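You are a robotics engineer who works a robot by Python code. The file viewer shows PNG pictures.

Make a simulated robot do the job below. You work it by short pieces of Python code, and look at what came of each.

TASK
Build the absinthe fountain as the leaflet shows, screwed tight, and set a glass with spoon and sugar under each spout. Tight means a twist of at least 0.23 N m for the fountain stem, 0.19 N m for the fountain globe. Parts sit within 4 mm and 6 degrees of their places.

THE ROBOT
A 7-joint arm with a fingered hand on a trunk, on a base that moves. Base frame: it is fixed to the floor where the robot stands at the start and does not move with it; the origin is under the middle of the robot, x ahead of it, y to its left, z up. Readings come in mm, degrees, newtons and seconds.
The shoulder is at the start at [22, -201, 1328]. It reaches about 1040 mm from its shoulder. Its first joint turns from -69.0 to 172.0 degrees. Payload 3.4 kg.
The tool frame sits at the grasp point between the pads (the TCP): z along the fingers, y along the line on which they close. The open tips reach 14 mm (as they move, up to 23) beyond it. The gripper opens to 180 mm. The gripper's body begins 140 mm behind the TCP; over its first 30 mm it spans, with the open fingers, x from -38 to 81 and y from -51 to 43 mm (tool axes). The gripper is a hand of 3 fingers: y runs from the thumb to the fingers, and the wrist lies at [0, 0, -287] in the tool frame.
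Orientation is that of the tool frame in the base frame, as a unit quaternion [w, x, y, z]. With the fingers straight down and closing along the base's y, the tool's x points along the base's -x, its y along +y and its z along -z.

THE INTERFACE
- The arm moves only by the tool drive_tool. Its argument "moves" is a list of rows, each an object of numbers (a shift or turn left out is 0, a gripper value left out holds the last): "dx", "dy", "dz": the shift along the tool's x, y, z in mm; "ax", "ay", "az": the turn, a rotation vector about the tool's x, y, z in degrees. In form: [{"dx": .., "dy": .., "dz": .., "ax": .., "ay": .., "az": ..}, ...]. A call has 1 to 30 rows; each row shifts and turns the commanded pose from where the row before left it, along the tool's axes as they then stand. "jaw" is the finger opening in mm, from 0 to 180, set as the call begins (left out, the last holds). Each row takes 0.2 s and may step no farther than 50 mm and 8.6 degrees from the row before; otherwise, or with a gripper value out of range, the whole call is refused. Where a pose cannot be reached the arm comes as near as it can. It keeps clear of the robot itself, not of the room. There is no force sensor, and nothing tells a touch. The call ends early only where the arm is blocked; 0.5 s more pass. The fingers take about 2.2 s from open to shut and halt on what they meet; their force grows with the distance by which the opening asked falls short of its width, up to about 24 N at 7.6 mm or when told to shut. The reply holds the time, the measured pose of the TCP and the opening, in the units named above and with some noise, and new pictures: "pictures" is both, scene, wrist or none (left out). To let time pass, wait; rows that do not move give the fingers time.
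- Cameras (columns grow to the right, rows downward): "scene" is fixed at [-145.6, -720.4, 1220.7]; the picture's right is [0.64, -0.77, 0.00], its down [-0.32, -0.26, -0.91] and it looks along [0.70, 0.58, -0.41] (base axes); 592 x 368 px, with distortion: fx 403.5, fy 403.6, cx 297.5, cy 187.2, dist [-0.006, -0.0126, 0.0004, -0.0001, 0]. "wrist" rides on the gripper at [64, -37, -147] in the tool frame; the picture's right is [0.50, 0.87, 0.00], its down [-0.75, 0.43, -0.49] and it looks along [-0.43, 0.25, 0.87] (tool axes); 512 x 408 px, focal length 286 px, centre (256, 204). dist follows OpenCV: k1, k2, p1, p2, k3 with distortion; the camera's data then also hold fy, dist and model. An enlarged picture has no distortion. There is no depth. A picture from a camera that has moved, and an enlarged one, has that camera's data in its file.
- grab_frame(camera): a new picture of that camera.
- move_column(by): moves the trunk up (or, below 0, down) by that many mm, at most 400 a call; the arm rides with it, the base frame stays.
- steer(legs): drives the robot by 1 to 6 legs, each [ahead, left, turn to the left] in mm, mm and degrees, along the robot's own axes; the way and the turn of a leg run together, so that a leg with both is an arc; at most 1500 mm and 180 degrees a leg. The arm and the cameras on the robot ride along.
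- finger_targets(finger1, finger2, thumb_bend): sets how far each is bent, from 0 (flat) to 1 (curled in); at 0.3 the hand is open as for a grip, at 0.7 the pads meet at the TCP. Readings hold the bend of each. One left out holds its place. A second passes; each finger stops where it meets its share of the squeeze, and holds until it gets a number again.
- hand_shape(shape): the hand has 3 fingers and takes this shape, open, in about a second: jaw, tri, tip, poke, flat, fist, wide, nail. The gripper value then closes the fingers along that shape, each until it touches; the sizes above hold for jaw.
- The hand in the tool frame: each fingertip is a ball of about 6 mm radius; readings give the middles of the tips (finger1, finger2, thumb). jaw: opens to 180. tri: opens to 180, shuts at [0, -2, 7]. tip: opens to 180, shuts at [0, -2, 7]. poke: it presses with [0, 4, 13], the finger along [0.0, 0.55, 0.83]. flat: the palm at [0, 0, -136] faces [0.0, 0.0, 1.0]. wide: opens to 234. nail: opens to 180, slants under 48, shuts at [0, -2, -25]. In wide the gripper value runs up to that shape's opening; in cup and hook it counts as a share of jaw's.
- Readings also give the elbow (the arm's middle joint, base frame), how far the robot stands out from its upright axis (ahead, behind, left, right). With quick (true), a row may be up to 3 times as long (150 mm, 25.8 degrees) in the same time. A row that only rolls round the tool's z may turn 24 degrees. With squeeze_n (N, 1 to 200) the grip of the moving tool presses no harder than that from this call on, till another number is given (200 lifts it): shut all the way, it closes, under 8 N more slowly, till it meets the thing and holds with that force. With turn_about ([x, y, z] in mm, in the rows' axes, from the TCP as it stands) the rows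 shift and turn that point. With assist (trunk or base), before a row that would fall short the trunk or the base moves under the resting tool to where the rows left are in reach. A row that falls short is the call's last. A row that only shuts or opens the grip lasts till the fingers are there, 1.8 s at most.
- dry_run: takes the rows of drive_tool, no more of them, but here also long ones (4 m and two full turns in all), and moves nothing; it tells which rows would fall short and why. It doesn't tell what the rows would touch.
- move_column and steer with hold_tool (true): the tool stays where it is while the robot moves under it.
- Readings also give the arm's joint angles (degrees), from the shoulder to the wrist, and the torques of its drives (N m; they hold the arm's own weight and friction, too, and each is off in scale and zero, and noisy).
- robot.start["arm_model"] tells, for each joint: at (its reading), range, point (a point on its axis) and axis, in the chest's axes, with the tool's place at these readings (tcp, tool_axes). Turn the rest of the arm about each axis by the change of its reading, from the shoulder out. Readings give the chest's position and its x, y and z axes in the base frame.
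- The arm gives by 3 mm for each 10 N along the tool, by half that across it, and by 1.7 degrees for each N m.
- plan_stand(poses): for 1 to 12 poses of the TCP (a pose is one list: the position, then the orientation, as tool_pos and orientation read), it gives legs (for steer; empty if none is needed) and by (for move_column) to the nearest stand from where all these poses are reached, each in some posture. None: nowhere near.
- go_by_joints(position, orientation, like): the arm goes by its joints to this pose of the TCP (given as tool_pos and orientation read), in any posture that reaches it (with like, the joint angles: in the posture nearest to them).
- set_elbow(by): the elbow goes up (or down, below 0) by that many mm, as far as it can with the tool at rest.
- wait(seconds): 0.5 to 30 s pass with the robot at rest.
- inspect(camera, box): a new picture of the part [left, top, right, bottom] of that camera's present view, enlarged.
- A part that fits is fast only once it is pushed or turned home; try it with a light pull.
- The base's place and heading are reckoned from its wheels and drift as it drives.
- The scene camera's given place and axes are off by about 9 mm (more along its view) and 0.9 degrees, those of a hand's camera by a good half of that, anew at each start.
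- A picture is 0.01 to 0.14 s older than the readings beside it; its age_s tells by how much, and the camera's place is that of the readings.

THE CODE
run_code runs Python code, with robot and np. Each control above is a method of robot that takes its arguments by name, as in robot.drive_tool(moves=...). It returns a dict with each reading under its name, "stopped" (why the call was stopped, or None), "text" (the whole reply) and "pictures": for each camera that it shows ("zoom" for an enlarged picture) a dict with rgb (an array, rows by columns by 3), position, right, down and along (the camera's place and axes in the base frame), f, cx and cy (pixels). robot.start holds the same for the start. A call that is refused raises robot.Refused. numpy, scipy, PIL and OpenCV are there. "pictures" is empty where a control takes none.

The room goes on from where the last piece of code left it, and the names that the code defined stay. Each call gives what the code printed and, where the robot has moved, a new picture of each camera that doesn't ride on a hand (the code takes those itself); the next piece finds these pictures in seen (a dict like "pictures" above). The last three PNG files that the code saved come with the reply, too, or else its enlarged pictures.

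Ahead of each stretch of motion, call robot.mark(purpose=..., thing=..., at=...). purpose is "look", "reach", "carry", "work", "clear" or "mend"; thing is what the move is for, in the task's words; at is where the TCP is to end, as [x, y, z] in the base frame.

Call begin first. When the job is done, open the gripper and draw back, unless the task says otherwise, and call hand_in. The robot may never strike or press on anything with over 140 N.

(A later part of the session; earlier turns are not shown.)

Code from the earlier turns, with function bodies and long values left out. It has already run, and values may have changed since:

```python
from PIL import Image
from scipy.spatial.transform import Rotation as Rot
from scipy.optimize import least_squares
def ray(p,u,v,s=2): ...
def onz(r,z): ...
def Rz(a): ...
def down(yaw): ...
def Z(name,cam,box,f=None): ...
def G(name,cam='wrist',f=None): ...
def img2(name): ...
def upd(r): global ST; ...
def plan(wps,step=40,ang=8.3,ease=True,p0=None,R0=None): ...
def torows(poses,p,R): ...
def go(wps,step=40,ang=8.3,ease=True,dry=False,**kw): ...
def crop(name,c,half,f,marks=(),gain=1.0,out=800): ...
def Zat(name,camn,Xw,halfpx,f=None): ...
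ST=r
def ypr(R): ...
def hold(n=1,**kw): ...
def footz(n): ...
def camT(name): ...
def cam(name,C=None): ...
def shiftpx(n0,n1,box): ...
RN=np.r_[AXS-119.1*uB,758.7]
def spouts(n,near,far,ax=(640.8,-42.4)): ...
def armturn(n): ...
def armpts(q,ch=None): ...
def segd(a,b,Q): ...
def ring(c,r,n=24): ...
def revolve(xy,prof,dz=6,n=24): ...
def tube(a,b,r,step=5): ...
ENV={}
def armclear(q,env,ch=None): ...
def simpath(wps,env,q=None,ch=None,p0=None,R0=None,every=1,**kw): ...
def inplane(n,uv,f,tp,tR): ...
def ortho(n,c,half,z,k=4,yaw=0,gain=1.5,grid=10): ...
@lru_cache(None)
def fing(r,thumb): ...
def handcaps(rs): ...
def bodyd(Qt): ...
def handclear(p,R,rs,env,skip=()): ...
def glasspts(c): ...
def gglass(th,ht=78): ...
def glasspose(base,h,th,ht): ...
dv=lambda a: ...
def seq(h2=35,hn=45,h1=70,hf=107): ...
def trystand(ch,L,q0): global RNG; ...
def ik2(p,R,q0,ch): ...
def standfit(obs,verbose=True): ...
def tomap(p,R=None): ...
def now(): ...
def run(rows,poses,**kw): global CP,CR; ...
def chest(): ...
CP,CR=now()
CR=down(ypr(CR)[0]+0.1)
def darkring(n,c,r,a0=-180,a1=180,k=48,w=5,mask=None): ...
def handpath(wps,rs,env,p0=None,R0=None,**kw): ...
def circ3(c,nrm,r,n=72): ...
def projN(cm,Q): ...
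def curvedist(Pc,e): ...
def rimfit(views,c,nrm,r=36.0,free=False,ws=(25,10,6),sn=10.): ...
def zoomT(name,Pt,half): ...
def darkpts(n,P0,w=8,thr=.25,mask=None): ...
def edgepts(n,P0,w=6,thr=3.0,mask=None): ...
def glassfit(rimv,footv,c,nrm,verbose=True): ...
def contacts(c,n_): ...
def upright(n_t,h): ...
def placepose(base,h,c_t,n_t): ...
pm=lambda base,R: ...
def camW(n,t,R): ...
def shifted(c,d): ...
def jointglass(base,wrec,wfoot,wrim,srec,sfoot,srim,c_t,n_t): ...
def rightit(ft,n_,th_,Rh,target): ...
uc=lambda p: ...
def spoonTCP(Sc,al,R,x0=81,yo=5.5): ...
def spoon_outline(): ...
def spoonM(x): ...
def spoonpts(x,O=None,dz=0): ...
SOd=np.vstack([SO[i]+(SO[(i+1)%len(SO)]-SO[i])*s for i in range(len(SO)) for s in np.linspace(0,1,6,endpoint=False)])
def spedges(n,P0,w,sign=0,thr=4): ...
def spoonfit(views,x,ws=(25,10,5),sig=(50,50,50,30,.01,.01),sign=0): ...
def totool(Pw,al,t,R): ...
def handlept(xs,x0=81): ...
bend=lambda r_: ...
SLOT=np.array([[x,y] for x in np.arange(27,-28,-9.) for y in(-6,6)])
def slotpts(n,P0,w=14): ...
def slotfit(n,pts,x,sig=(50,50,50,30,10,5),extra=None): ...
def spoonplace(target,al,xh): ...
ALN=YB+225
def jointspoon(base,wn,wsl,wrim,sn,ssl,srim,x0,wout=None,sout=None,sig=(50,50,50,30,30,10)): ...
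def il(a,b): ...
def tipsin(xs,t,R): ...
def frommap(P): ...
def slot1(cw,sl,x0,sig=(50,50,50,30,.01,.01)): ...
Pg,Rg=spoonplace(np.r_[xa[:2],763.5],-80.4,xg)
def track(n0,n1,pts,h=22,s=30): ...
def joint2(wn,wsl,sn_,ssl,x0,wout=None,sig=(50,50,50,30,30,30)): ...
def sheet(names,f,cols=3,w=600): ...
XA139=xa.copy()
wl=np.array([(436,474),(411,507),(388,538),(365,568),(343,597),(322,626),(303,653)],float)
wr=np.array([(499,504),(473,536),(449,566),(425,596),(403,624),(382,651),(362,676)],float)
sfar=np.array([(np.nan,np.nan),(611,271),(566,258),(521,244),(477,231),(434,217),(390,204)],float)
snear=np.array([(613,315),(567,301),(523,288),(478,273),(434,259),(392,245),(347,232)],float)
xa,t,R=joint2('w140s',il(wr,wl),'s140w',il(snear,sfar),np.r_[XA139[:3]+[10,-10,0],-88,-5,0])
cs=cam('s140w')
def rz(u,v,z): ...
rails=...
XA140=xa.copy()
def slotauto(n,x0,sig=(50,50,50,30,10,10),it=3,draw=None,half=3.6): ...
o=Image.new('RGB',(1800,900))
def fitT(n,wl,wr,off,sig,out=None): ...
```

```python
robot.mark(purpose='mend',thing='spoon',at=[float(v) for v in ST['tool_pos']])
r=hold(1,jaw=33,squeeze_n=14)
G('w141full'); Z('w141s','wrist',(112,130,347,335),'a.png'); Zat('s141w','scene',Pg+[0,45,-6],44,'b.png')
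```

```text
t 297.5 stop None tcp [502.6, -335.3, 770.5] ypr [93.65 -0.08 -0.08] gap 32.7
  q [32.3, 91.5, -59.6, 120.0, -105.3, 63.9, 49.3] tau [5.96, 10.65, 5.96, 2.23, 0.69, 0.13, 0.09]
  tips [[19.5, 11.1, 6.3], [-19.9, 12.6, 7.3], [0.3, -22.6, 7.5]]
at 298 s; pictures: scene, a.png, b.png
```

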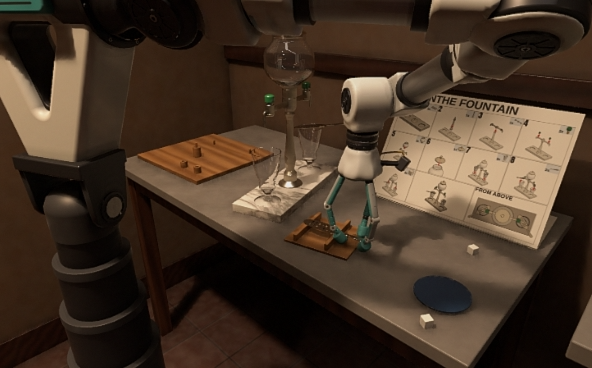

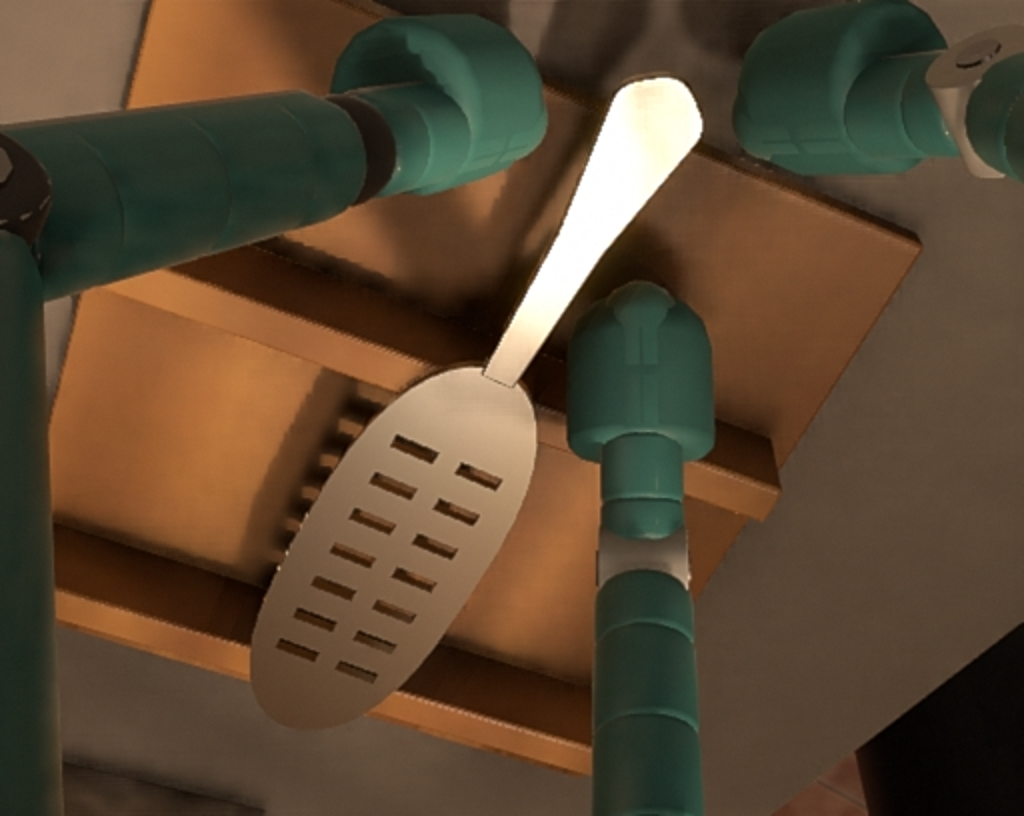

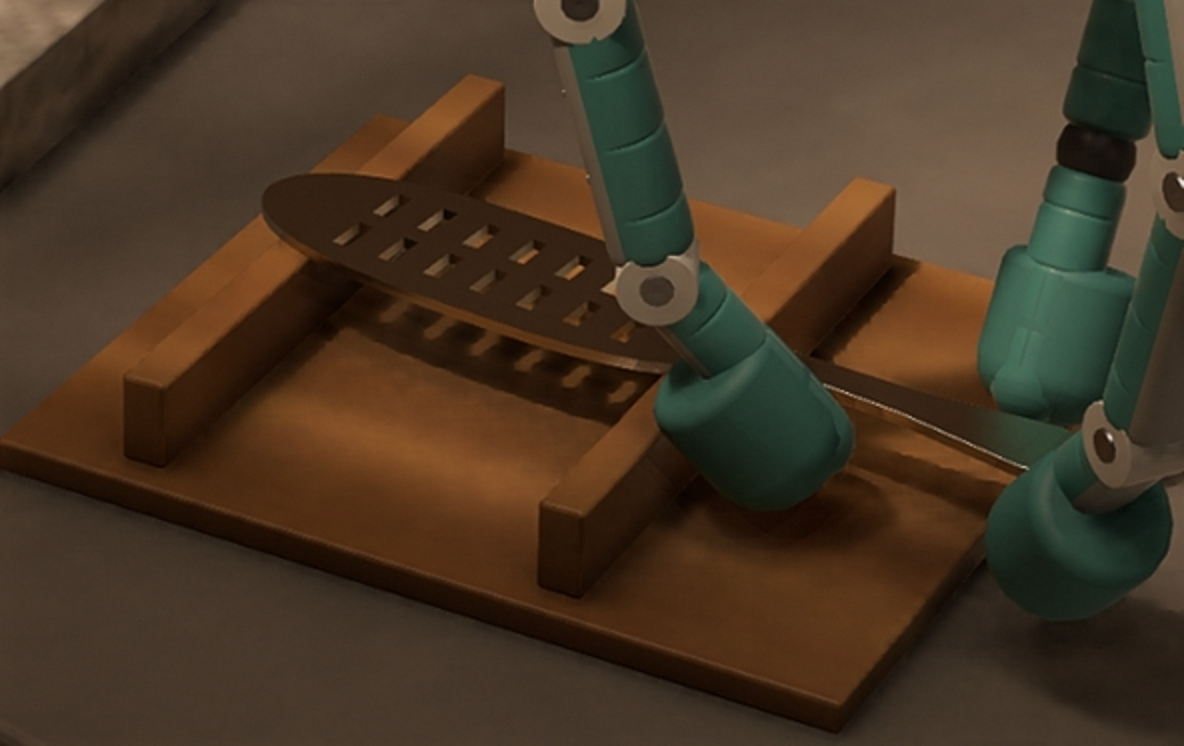

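```python
wl=np.array([(414,449),(393,487),(373,521),(353,555),(334,588),(315,620),(297,651)],float)
wr=np.array([(479,476),(457,512),(435,546),(414,579),(394,611),(375,642),(356,672)],float)
sfar=np.array([(np.nan,np.nan),(np.nan,np.nan),(573,267),(528,252),(482,236),(437,220),(390,206)],float)
snear=np.array([(np.nan,np.nan),(581,313),(534,297),(487,281),(442,265),(398,249),(350,234)],float)
xa,t,R=joint2('w141s',il(wr,wl),'s141w',il(snear,sfar),np.r_[XA140[:2],762.9,-86,0,0],sig=(50,50,50,30,.01,.01))
tipsin(xa,t,R); print(totool(xa[:3],xa[3],t,R))
t0,R0=now(); xw_=slot1(camW('w141s',t0,R0),il(wr,wl),xa); print(totool(xw_[:3],xw_[3],t0,R0))
for k,v in rails.items():
    P=(np.array(v)-xa[:3])@Rz(xa[3]); a=(P[1,0]-P[0,0])/(P[1,1]-P[0,1]); print(k,'x at y=0',round(P[0,0]-a*P[0,1],1),'slope',round(a,3))
print(CP,t0)
```

```text
spoon [ 503.08 -250.97  763.16  -86.04    0.      0.  ] hand [-0.4 -1.5 -2. ] med 0.16
  tip 0 [19.5, 11.1, 6.3] in spoon [105.5 -15.4  -1. ]
  tip 1 [-19.9, 12.6, 7.3] in spoon [ 66.  -16.5  -1.9]
  tip 2 [0.3, -22.6, 7.5] in spoon [86.6 18.5 -2.1]
[-86.09  -3.35   5.47  -0.52   0.     0.  ]
  slots [ 503.49 -249.55  765.24  -85.99    0.      0.  ] 0.15
[-86.01  -3.37   5.38  -0.56   0.     0.  ]
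rear_out x at y=0 42.6 slope -0.093
rear_in x at y=0 35.7 slope -0.086
front_in x at y=0 -32.4 slope -0.094
front_out x at y=0 -39.0 slope -0.09
[ 506.18 -335.74  769.5 ] [ 505.29 -335.61  770.5 ]
at 298 s; pictures: none, as the robot has not moved
```

```python
xg=np.array([-76.3,6.4,7.8,-6.2])
Pg2,Rg2=spoonplace(xa[:3],xa[3],xg); Rg2=Rg2@Rot.from_rotvec([0,np.radians(3),0]).as_matrix()
print(Pg2,ypr(Rg2),'move',(Pg2-t)@CR)
off=t0-t   # reading minus truth
tgt=CP+(Pg2-t)+0.5*(t0-CP)
robot.mark(purpose='reach',thing='spoon',at=frommap(Pg2+off))
rows,poses=plan([(tgt,Rg2)],step=5,ang=3,ease=False)
r=run(rows,poses); print(r['fingertips'])
G('w142full'); Z('w142s','wrist',(112,130,347,335),'a.png'); Zat('s142w','scene',Pg+[0,45,-6],44,'b.png')
print(shiftpx('s141w','s142w',(100,340,260,500)),shiftpx('s141w','s142w',(320,180,560,310)))
```

```text
[ 506.5  -327.46  770.96] [87.76  3.    0.  ] move [-9.52 -2.23 -2.46]
t 298.8 stop None tcp [505.3, -327.1, 773.1] ypr [87.73  3.08 -0.06] gap 33.0
  q [33.6, 87.8, -58.0, 120.9, -108.4, 71.0, 59.0] tau [6.85, 9.55, 6.08, 2.43, 0.66, 0.3, 0.14]
  err [ 0.69 -1.39  0.64] [-0.08 -0.06 -0.24] rows 3 elbow [349.2, -594.7, 1204.5]
[[19.5, 11.1, 6.3], [-19.9, 12.6, 7.3], [0.3, -22.6, 7.5]]
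(array([-0.  , -0.02], dtype=float32), 0.999) (array([ 0.02, -0.02], dtype=float32), 0.998)
at 299 s; pictures: scene, a.png, b.png
```

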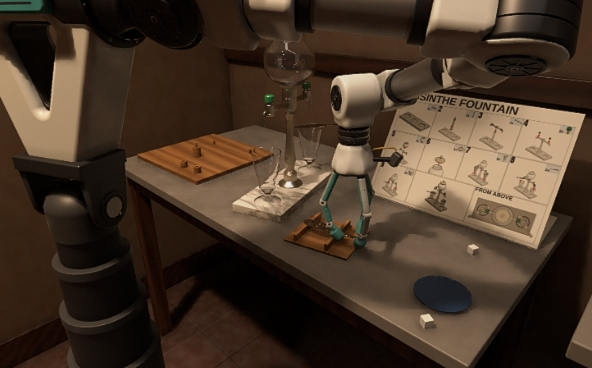

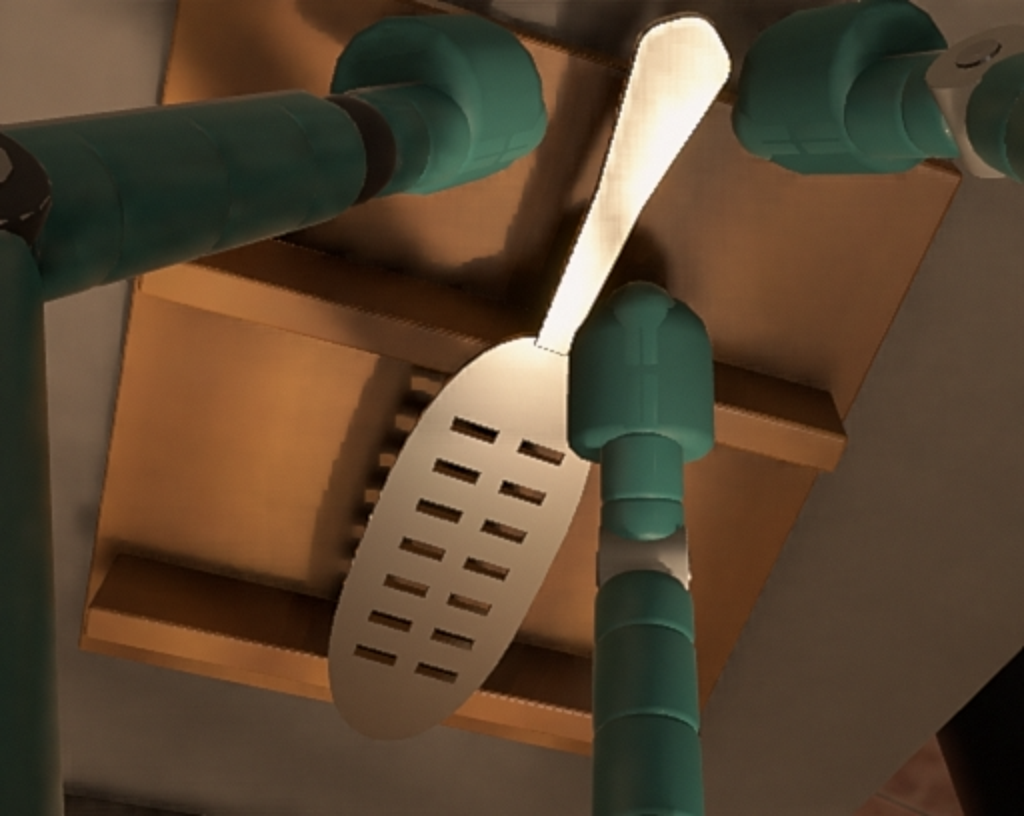

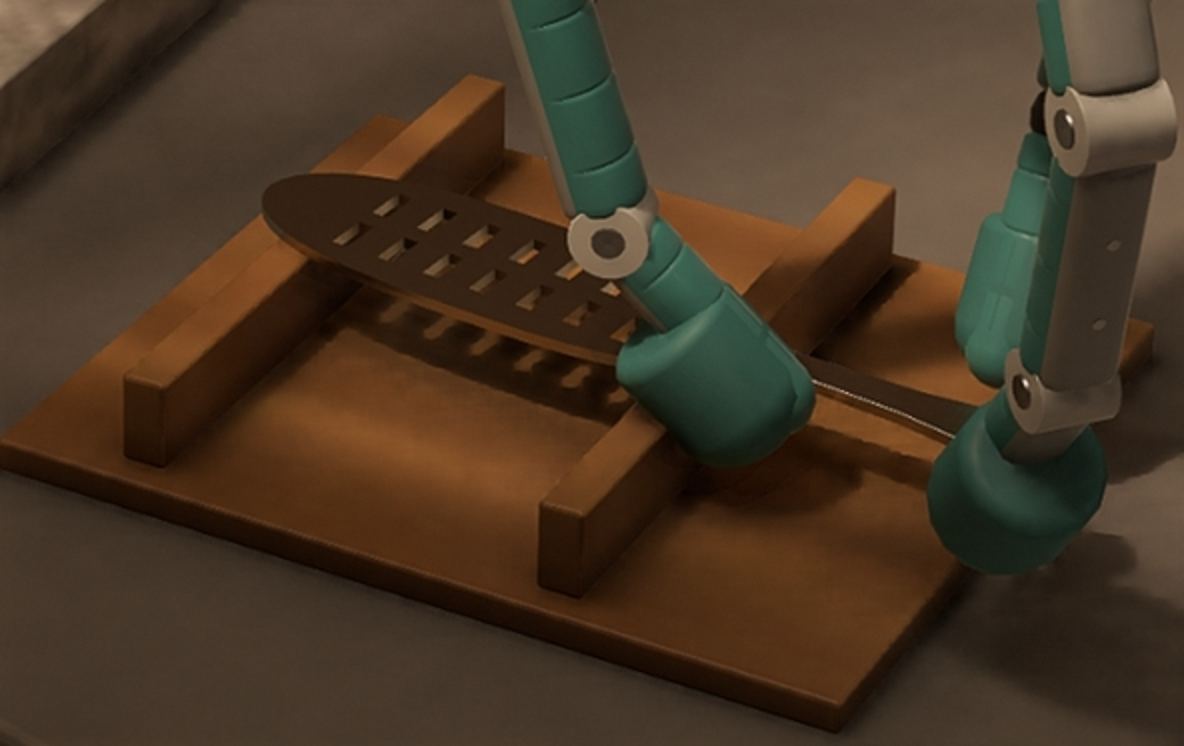

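```python
wl=np.array([(475,431),(456,471),(439,510),(422,548),(406,585),(390,620),(375,656)],float)
wr=np.array([(541,452),(522,492),(504,531),(486,568),(469,604),(453,639),(436,673)],float)
t0,R0=now(); xw_=slot1(camW('w142s',t0,R0),il(wr,wl),xa); t=t0+(xa[:3]-xw_[:3]);R=R0
print(totool(xw_[:3],xw_[3],t0,R0),t,Pg2)
M=spoonM(xw_)
for v in ([19.5,11.25,7],[-19.5,11.25,7],[0,-22.5,7]): print(((t0+R0@np.array(v)-xw_[:3])@M).round(1))
# scene check of the hand's move
cs=cam('s142w')
mk=[projN(cs,circ3(t+R@np.array(v),cs['along'],6,40)) for v in ([19.5,11.25,7],[-19.5,11.25,7],[0,-22.5,7])]
crop('s142w',(880,400),260,'b.png',marks=mk+[projN(cs,spoonpts(xa))],out=900,gain=1.5)
Zat('s142n','scene',(520,-75,895),40,'a.png')
```

```text
slots [ 504.8  -250.34  764.24  -86.08    0.      0.  ] 0.13
[-77.23   6.55   4.71  -6.4    0.     0.  ] [ 506.3  -328.05  772.02] [ 506.5  -327.46  770.96]
[ 95.6 -15.4   2.9]
[ 56.9 -11.1   0.8]
[80.  20.3  1.9]
at 299 s; pictures: b.png, a.png
```

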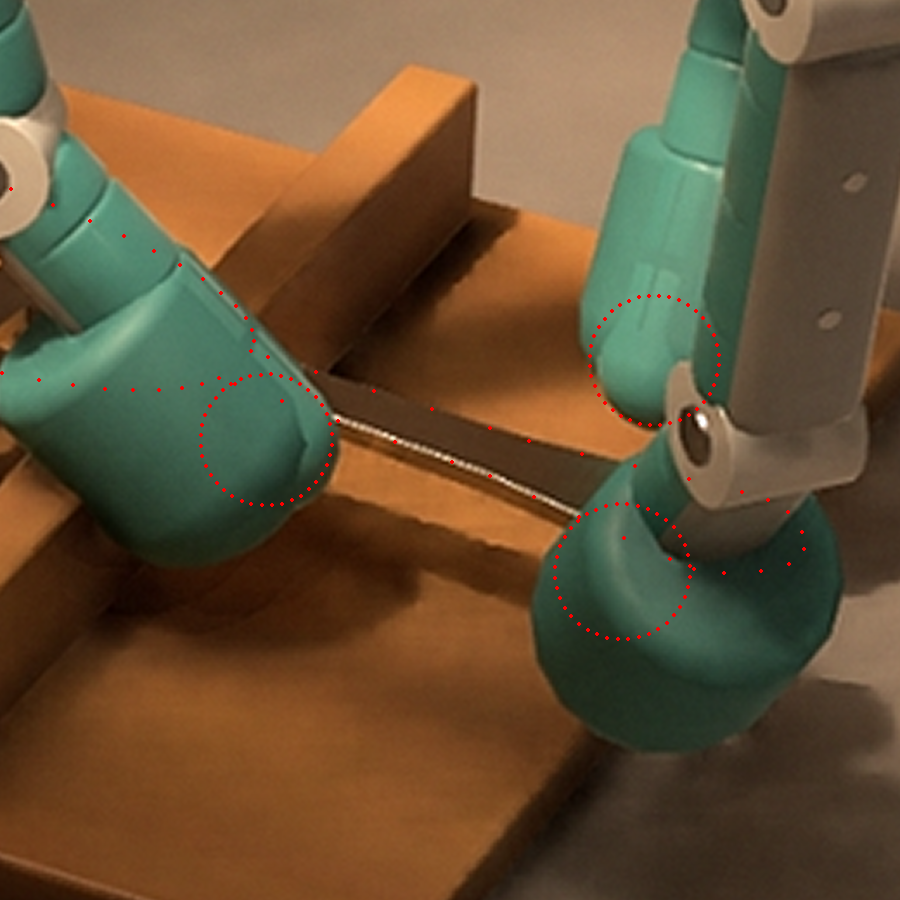

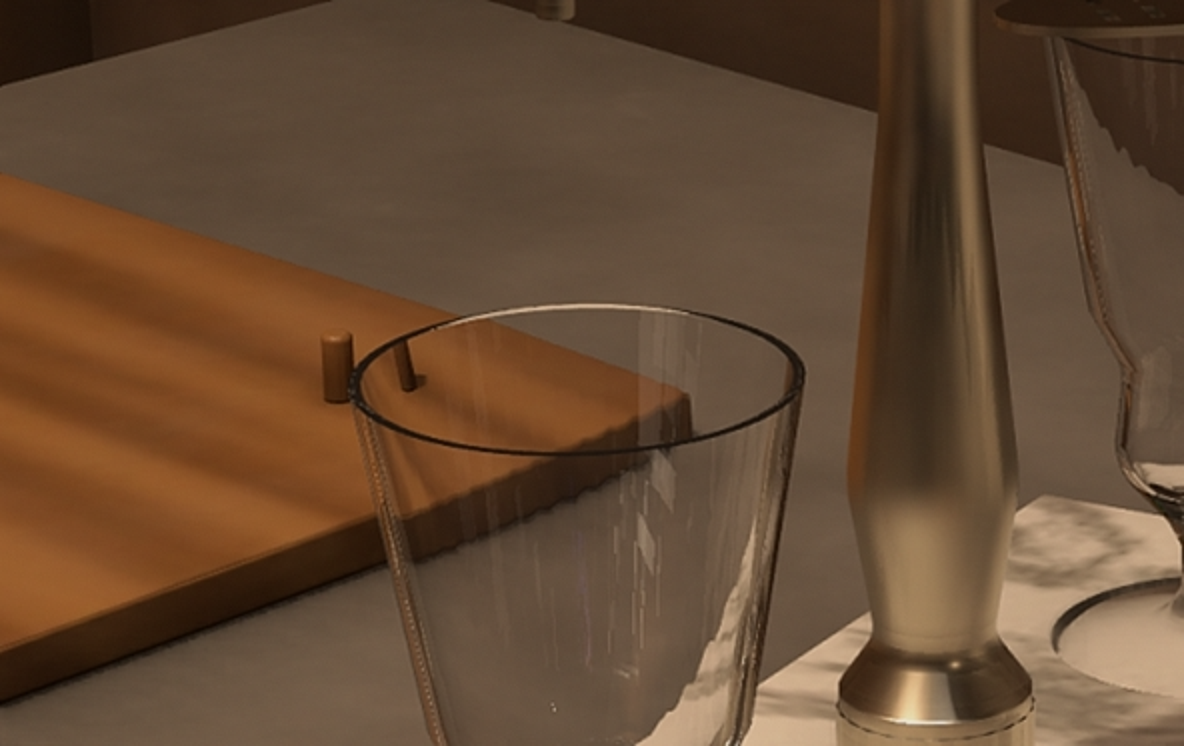

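```python
sl142=il(wr,wl)
d=np.array([0.4,0,-1.0]); pb=now()[0]
poses=[(CP+d,CR)]
r=run(torows(poses,CP,CR),poses); print((now()[0]-pb)@CR,r['fingertips'])
G('w143full'); Z('w143s','wrist',(112,130,347,335)); Zat('s143w','scene',Pg+[0,45,-6],44)
print('rack',shiftpx('s142w','s143w',(100,340,260,500)),'f1',shiftpx('s142w','s143w',(930,380,1120,580)),'f2',shiftpx('s142w','s143w',(560,150,720,330)))
sl143=track('w142s','w143s',sl142); print((sl143-sl142).round(1).T)
t0,R0=now(); xw_=slot1(camW('w143s',t0,R0),sl143,xa); t=t0+(xa[:3]-xw_[:3]);R=R0
print(totool(xw_[:3],xw_[3],t0,R0),t,Pg2)
M=spoonM(xw_)
for v in ([19.5,11.25,7],[-19.5,11.25,7],[0,-22.5,7]): print(((t0+R0@np.array(v)-xw_[:3])@M).round(1))
def carrywps(xh_):
    Pe,Re=spoonplace(np.r_[RN[:2],894.5],ALN,xh_); Pe=np.r_[Pe[:2]+[0.7,1.8],906.0]; ye=ypr(Re)[0]; y0=ypr(CR)[0]
    Ry=lambda a:Rot.from_rotvec([0,np.radians(a),0]).as_matrix()
    return [(CP+[0,5,42],down(y0-4)@Ry(2)),(np.array([499,-282,893.]),down(y0-15)@Ry(0.5)),(np.array([487,-203,929.]),down(ye+10)@Ry(-1)),(Pe+[1,-6,19],down(ye+1)@Ry(-.5)),(Pe,Re)]
wps=carrywps(np.array([-76.5,11.5,8,-6.0]))
rows,poses=plan(wps,step=48,ang=8.4); print(len(rows))
for p,Rr in poses:
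    tip=p+Rr@np.array([-124,16.5,8]); print(p.round(0),ypr(Rr).round(1),'tip',tip.round(0),'r',np.linalg.norm(tip[:2]-RN[:2]).round(0))
q=simpath(wps,ENV,every=3,step=48,ang=8.4); handpath(wps,[22.5,22.5,8],ENV,step=48,ang=8.4)
print(robot.dry_run(moves=rows)['text'][:100])
```

```text
t 299.4 stop None tcp [505.3, -326.5, 771.6] ypr [87.81  3.08 -0.06] gap 33.0
  q [33.6, 87.6, -58.1, 120.8, -108.5, 71.0, 59.0] tau [6.38, 9.69, 5.93, 2.16, 0.68, 0.07, 0.03]
  err [ 0.29 -0.79  0.14] [-0.08 -0.06 -0.16] rows 1 elbow [345.5, -596.0, 1205.0]
[-0.68  0.02  1.47] [[19.5, 11.1, 6.3], [-19.9, 12.6, 7.3], [0.3, -22.6, 7.5]]
rack (array([ 0.03, -0.01], dtype=float32), 0.999) f1 (array([-2.82,  1.34], dtype=float32), 0.97) f2 (array([-2.24,  2.38], dtype=float32), 0.983)
[[2.4 2.1 2.8 2.  2.7 2.4 2.3 2.1 2.  1.8 2.  2.  2.2 1.4]
 [3.3 3.4 3.6 3.4 3.8 3.6 3.7 3.7 3.9 3.8 4.  4.  3.9 3.9]]
  slots [ 504.28 -250.    763.81  -85.98    0.      0.  ] 0.16
[-76.9    6.95   3.66  -6.42   0.     0.  ] [ 506.83 -327.78  770.95] [ 506.5  -327.46  770.96]
[ 95.4 -15.    1.8]
[ 56.7 -10.7  -0.3]
[79.8 20.7  0.8]
8
[ 508. -324.  794.] [85.7  2.5 -0. ] tip [ 501. -200.  780.] r 136.0
[ 507. -315.  836.] [80.9  1.6 -0. ] tip [ 510. -190.  825.] r 125.0
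[ 502. -295.  877.] [75.5  0.9 -0. ] tip [ 517. -171.  868.] r 105.0
[ 496. -267.  905.] [69.8  0.1 -0. ] tip [ 523. -145.  897.] r 79.0
[ 489. -225.  925.] [63.8 -0.6 -0. ] tip [ 528. -107.  919.] r 41.0
[ 487. -180.  929.] [57.9 -0.8  0. ] tip [539. -66. 922.] r 14.0
[ 487. -138.  925.] [52.  -0.5  0. ] tip [550. -30. 918.] r 44.0
[ 486. -131.  906.] [50.7  0.   0. ] tip [552. -24. 898.] r 50.0
   0 [ 508. -324.  794.] [  33.   90.  -59.  121. -105.   70.   59.] elbow [ 346. -597. 1216.] e 0.0 (193, 'wrist', 'G2')
   3 [ 496. -267.  905.] [ 42.  88. -49. 129. -95.  85.  81.] elbow [ 355. -592. 1218.] e 0.0 (160, 'wrist', 'globe')
   6 [ 487. -138.  925.] [  54.   60.  -51.  129. -100.  104.  119.] elbow [ 464. -486. 1115.] e 0.0 (82, 'wrist', 'globe')
   7 [ 486. -131.  906.] [  52.   59.  -53.  128. -102.  104.  121.] elbow [ 465. -480. 1104.] e 0.0 (74, 'wrist', 'globe')
  min (74, 'wrist', 'globe', 7)
  hand min (np.float64(12.2), 'f2d', 'G2') 7 8 last (np.float64(12.2), 'f2d', 'G2')
every row is in reach
fingertips at the last pose, as now bent (base frame): [[461.0, -140.0, 898.0]
at 299 s; pictures: scene, 752_zoom.png, 753_zoom.png
```

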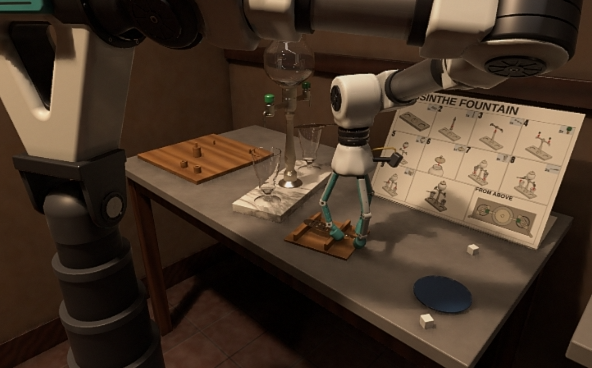

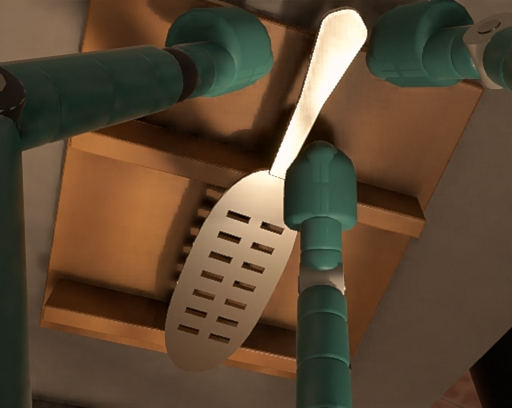

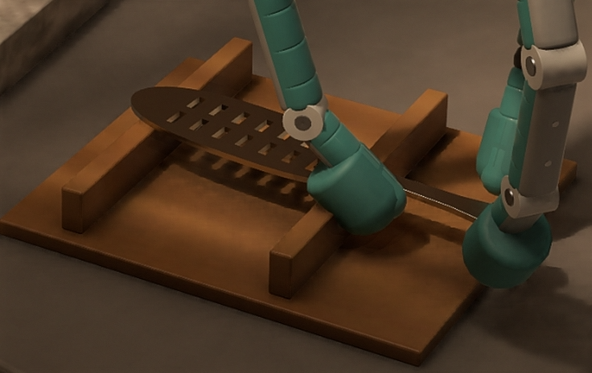

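```python
robot.mark(purpose='reach',thing='spoon',at=[float(v) for v in ST['tool_pos']])
r=upd(robot.finger_targets(thumb_bend=0.70)); print(r['fingertips'],r['bend'])
Z('w144s','wrist',(112,130,347,335),'a.png'); Zat('s144w','scene',Pg+[0,45,-6],44,'b.png')
```

```text
t 300.7 stop None tcp [505.3, -326.7, 771.5] ypr [87.73  3.08 -0.06] gap 13.3
  q [33.6, 87.6, -58.1, 120.8, -108.5, 71.0, 59.0] tau [6.94, 10.07, 5.96, 2.52, 0.8, 0.22, 0.11]
[[19.9, 15.0, 7.0], [-20.9, 14.6, 7.6], [0.0, -4.5, 6.5]] [0.62, 0.62, 0.7]
at 301 s; pictures: scene, a.png, b.png
```

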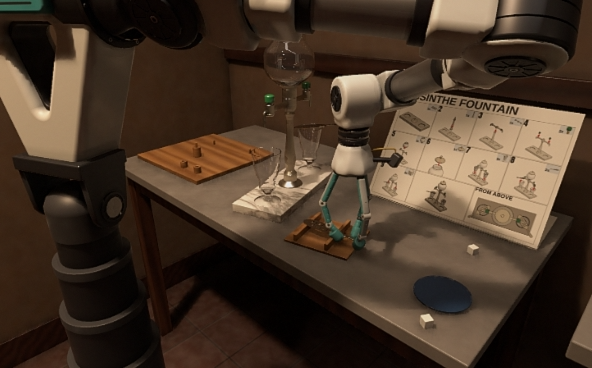

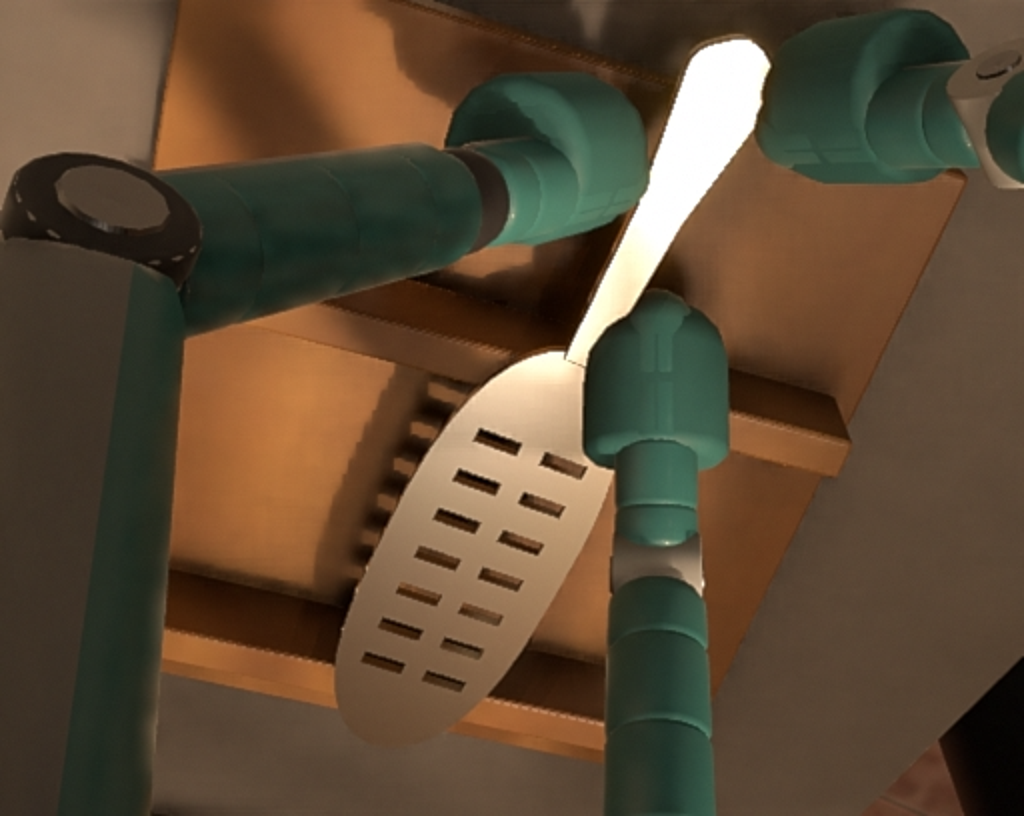

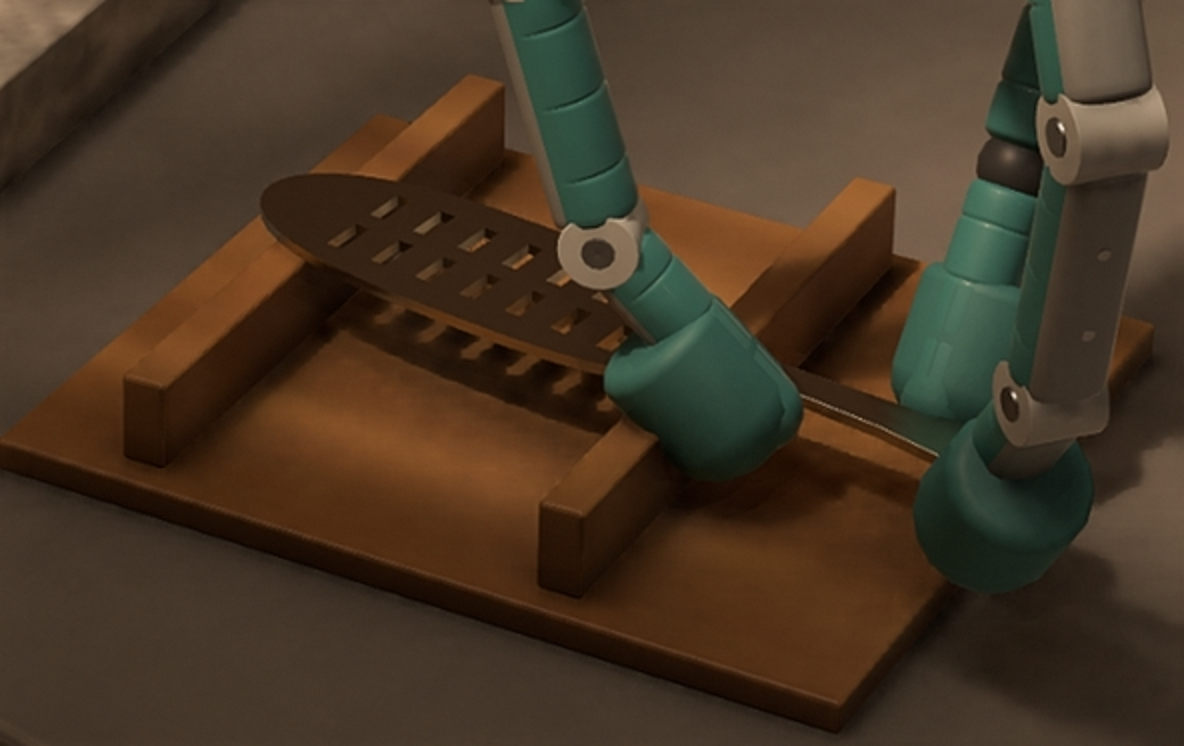

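```python
wl=np.array([(497,442),(477,482),(457,521),(438,558),(419,594),(400,629),(383,663)],float)
wr=np.array([(563,465),(541,505),(521,543),(500,578),(481,614),(462,648),(444,682)],float)
t0,R0=now(); xw_=slot1(camW('w144s',t0,R0),il(wr,wl),xa)
xhA=totool(xw_[:3],xw_[3],t0,down(ypr(R0)[0])); print(xhA)
wps=carrywps(xhA); print(wps[-1][0],ypr(wps[-1][1]))
robot.mark(purpose='carry',thing='spoon',at=frommap(wps[-1][0]))
r=go(wps,step=48,ang=8.4); print(r['fingertips'])
Z('w145s','wrist',(112,130,400,360),'a.png'); Zat('s145z','scene',(512,-88,897),42,'b.png')
```

```text
slots [ 501.89 -250.16  764.13  -88.53    0.      0.  ] 0.2
[-76.52   9.44   7.37  -3.94   0.     0.  ]
[ 486.58 -130.88  906.  ] [52.76  0.    0.  ]
t 302.9 stop None tcp [484.0, -131.5, 907.1] ypr [52.87  0.    0.26] gap 13.7
  q [56.7, 58.1, -54.1, 127.9, -101.8, 104.4, 120.0] tau [11.66, 4.23, 6.44, 2.31, 0.77, -0.02, 0.04]
  err [ 0.84 -0.86  1.1 ] [ 0.15  0.2  -0.09] rows 8 elbow [471.2, -472.1, 1115.2]
[[19.9, 15.0, 7.0], [-20.9, 14.6, 7.6], [-0.1, -4.7, 6.0]]
at 303 s; pictures: scene, a.png, b.png
```

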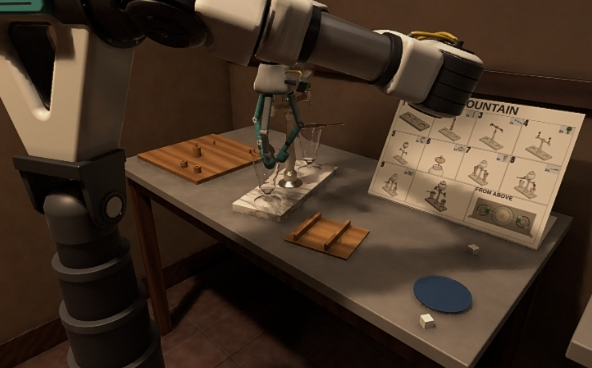

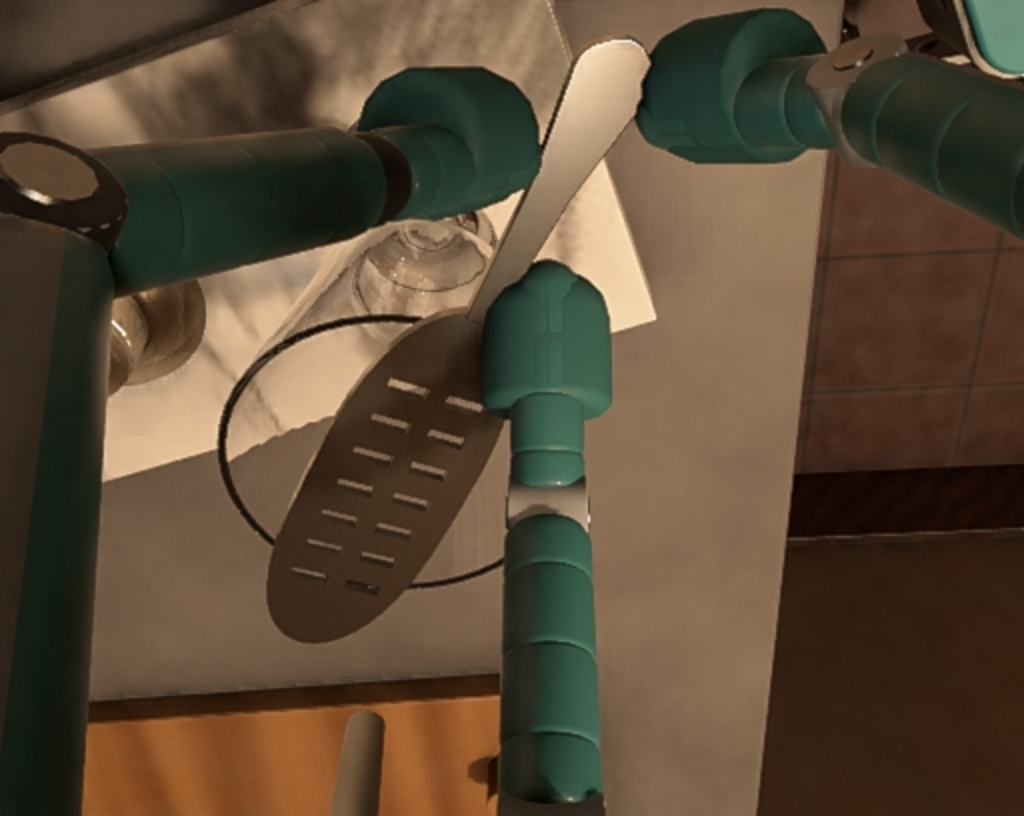

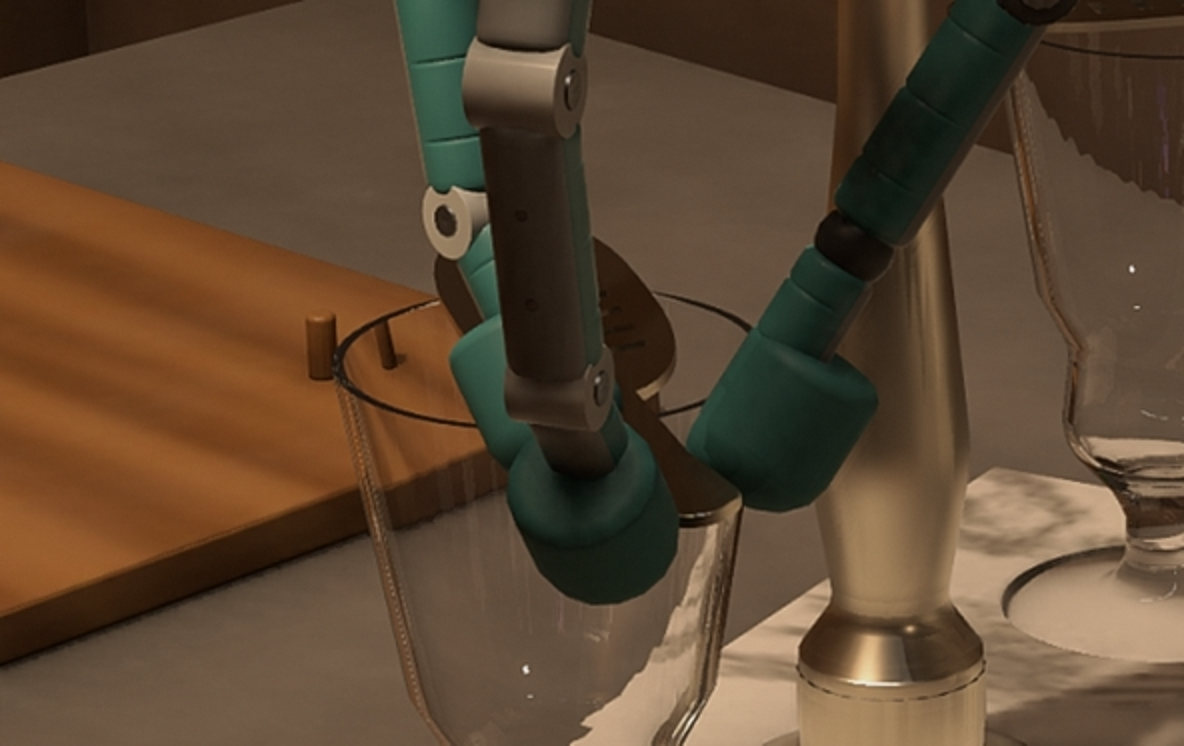

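```python
wl=np.array([(408,387),(390,423),(372,456),(355,487),(339,518),(323,547),(308,575)],float)
wr=np.array([(464,405),(446,439),(428,471),(410,502),(393,531),(377,559),(362,587)],float)
wrim=np.array([(418,319),(380,318),(340,323),(300,337),(265,360),(238,390),(223,430),(224,470),(240,508),(260,532),(273,543),(412,586),(445,582),(480,572),(503,562)],float)
wout=np.array([(430,319),(400,340),(370,375),(342,412),(300,485),(275,550),(267,590),(275,622),(300,640),(330,640),(365,623),(405,592),(440,545),(475,485),(497,440),(472,305),(495,255),(520,200),(548,140),(572,75),(590,48),(620,40),(645,52),(625,130),(585,180),(545,240)],float)
sout=np.array([(594,237),(620,256),(648,287),(668,320),(676,350),(668,370),(434,265),(440,252),(437,285),(450,315),(463,335),(650,405),(688,455),(738,490),(730,506),(700,515)],float)
srimN=np.array([(435,301),(400,311),(365,327),(342,350),(338,372),(360,395),(400,411),(440,421),(470,425),(670,412),(700,402),(665,296),(700,304),(740,321)],float)
xs,t,R=jointspoon(RN,'w145s',il(wr,wl),wrim,'s145z',None,srimN,[RN[0],RN[1],898,ALN,0,0],wout=wout,sout=sout)
tipsin(xs,t,R); print(t,CP,(xs[:3]-np.r_[RN[:2],894.5])@Rz(ALN))
cs=cam('s145z');cw=camW('w145s',t,R)
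crop('w145s',(440,350),330,'a.png',marks=[projN(cw,spoonpts(xs)),projN(cw,spoonpts(xs,SLOT)),projN(cw,circ3(np.r_[RN[:2],891.7],[0,0,1],36,90))],out=900,gain=1.3)
crop('s145z',(570,380),260,'b.png',marks=[projN(cs,spoonpts(xs)),projN(cs,spoonpts(xs,SLOT)),projN(cs,circ3(np.r_[RN[:2],891.7],[0,0,1],36,90))],out=900,gain=1.8)
```

```text
spoon-glass [1.97 0.93 5.36] ypr [236.54  -0.09   6.78] hand [ 0.2 -1.   0.3] scene [0.4 0.3 0.5] med 0.42
  tip 0 [19.9, 15.0, 7.0] in spoon [ 96.8 -11.5   1.8]
  tip 1 [-20.9, 14.6, 7.6] in spoon [56.1 -8.4  0.9]
  tip 2 [-0.1, -4.7, 6.0] in spoon [78.1  9.5  0.2]
[ 487.65 -132.74  907.37] [ 486.58 -130.88  906.  ] [-1.86  1.13  5.36]
at 303 s; pictures: a.png, b.png
```

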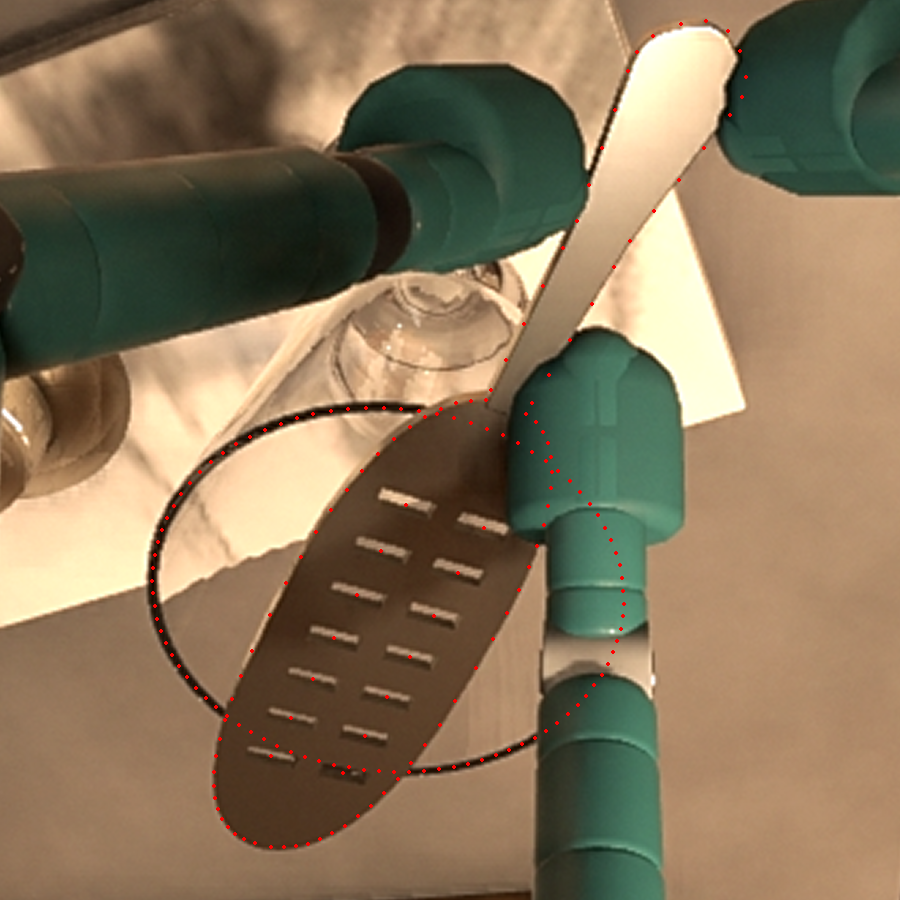

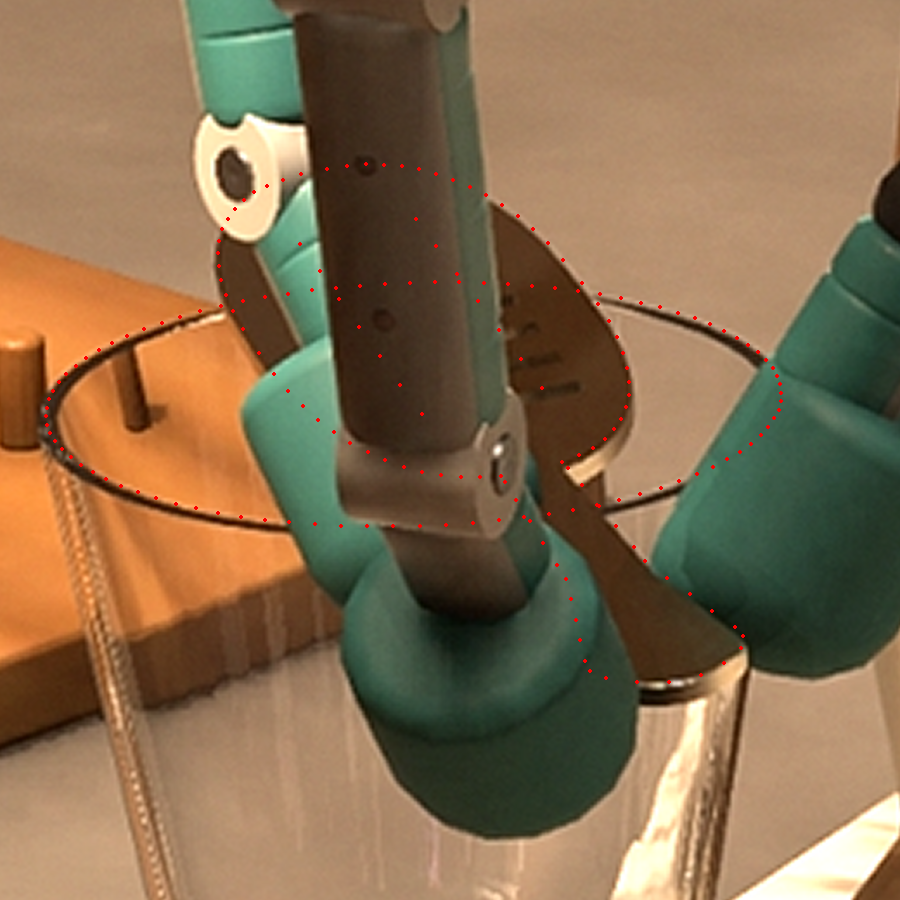

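```python
d=Rz(ALN)@np.array([2.3,-1.9,-3.9]); pb=now()[0]
robot.mark(purpose='carry',thing='spoon',at=frommap(pb+d))
rows,poses=plan([(CP+d,Rz(-0.7)@CR)],step=2.6,ease=False)
r=run(rows,poses); print((now()[0]-pb)@Rz(ALN),r['fingertips'])
Z('w146s','wrist',(112,130,400,360),'a.png'); Zat('s146z','scene',(512,-88,897),42,'b.png')
```

```text
t 303.8 stop None tcp [481.4, -132.8, 900.7] ypr [52.46  0.1  -0.21] gap 13.7
  q [56.2, 58.2, -54.5, 128.4, -102.7, 104.3, 120.8] tau [11.53, 4.26, 6.13, 2.22, 0.86, 0.06, 0.11]
  err [ 1.08 -1.27 -1.4 ] [-0.21 -0.1   0.2 ] rows 2 elbow [471.1, -477.6, 1110.3]
[ 2.51 -1.47 -6.4 ] [[19.9, 15.0, 7.0], [-20.9, 14.6, 7.6], [-0.1, -4.7, 6.0]]
at 304 s; pictures: scene, a.png, b.png
```

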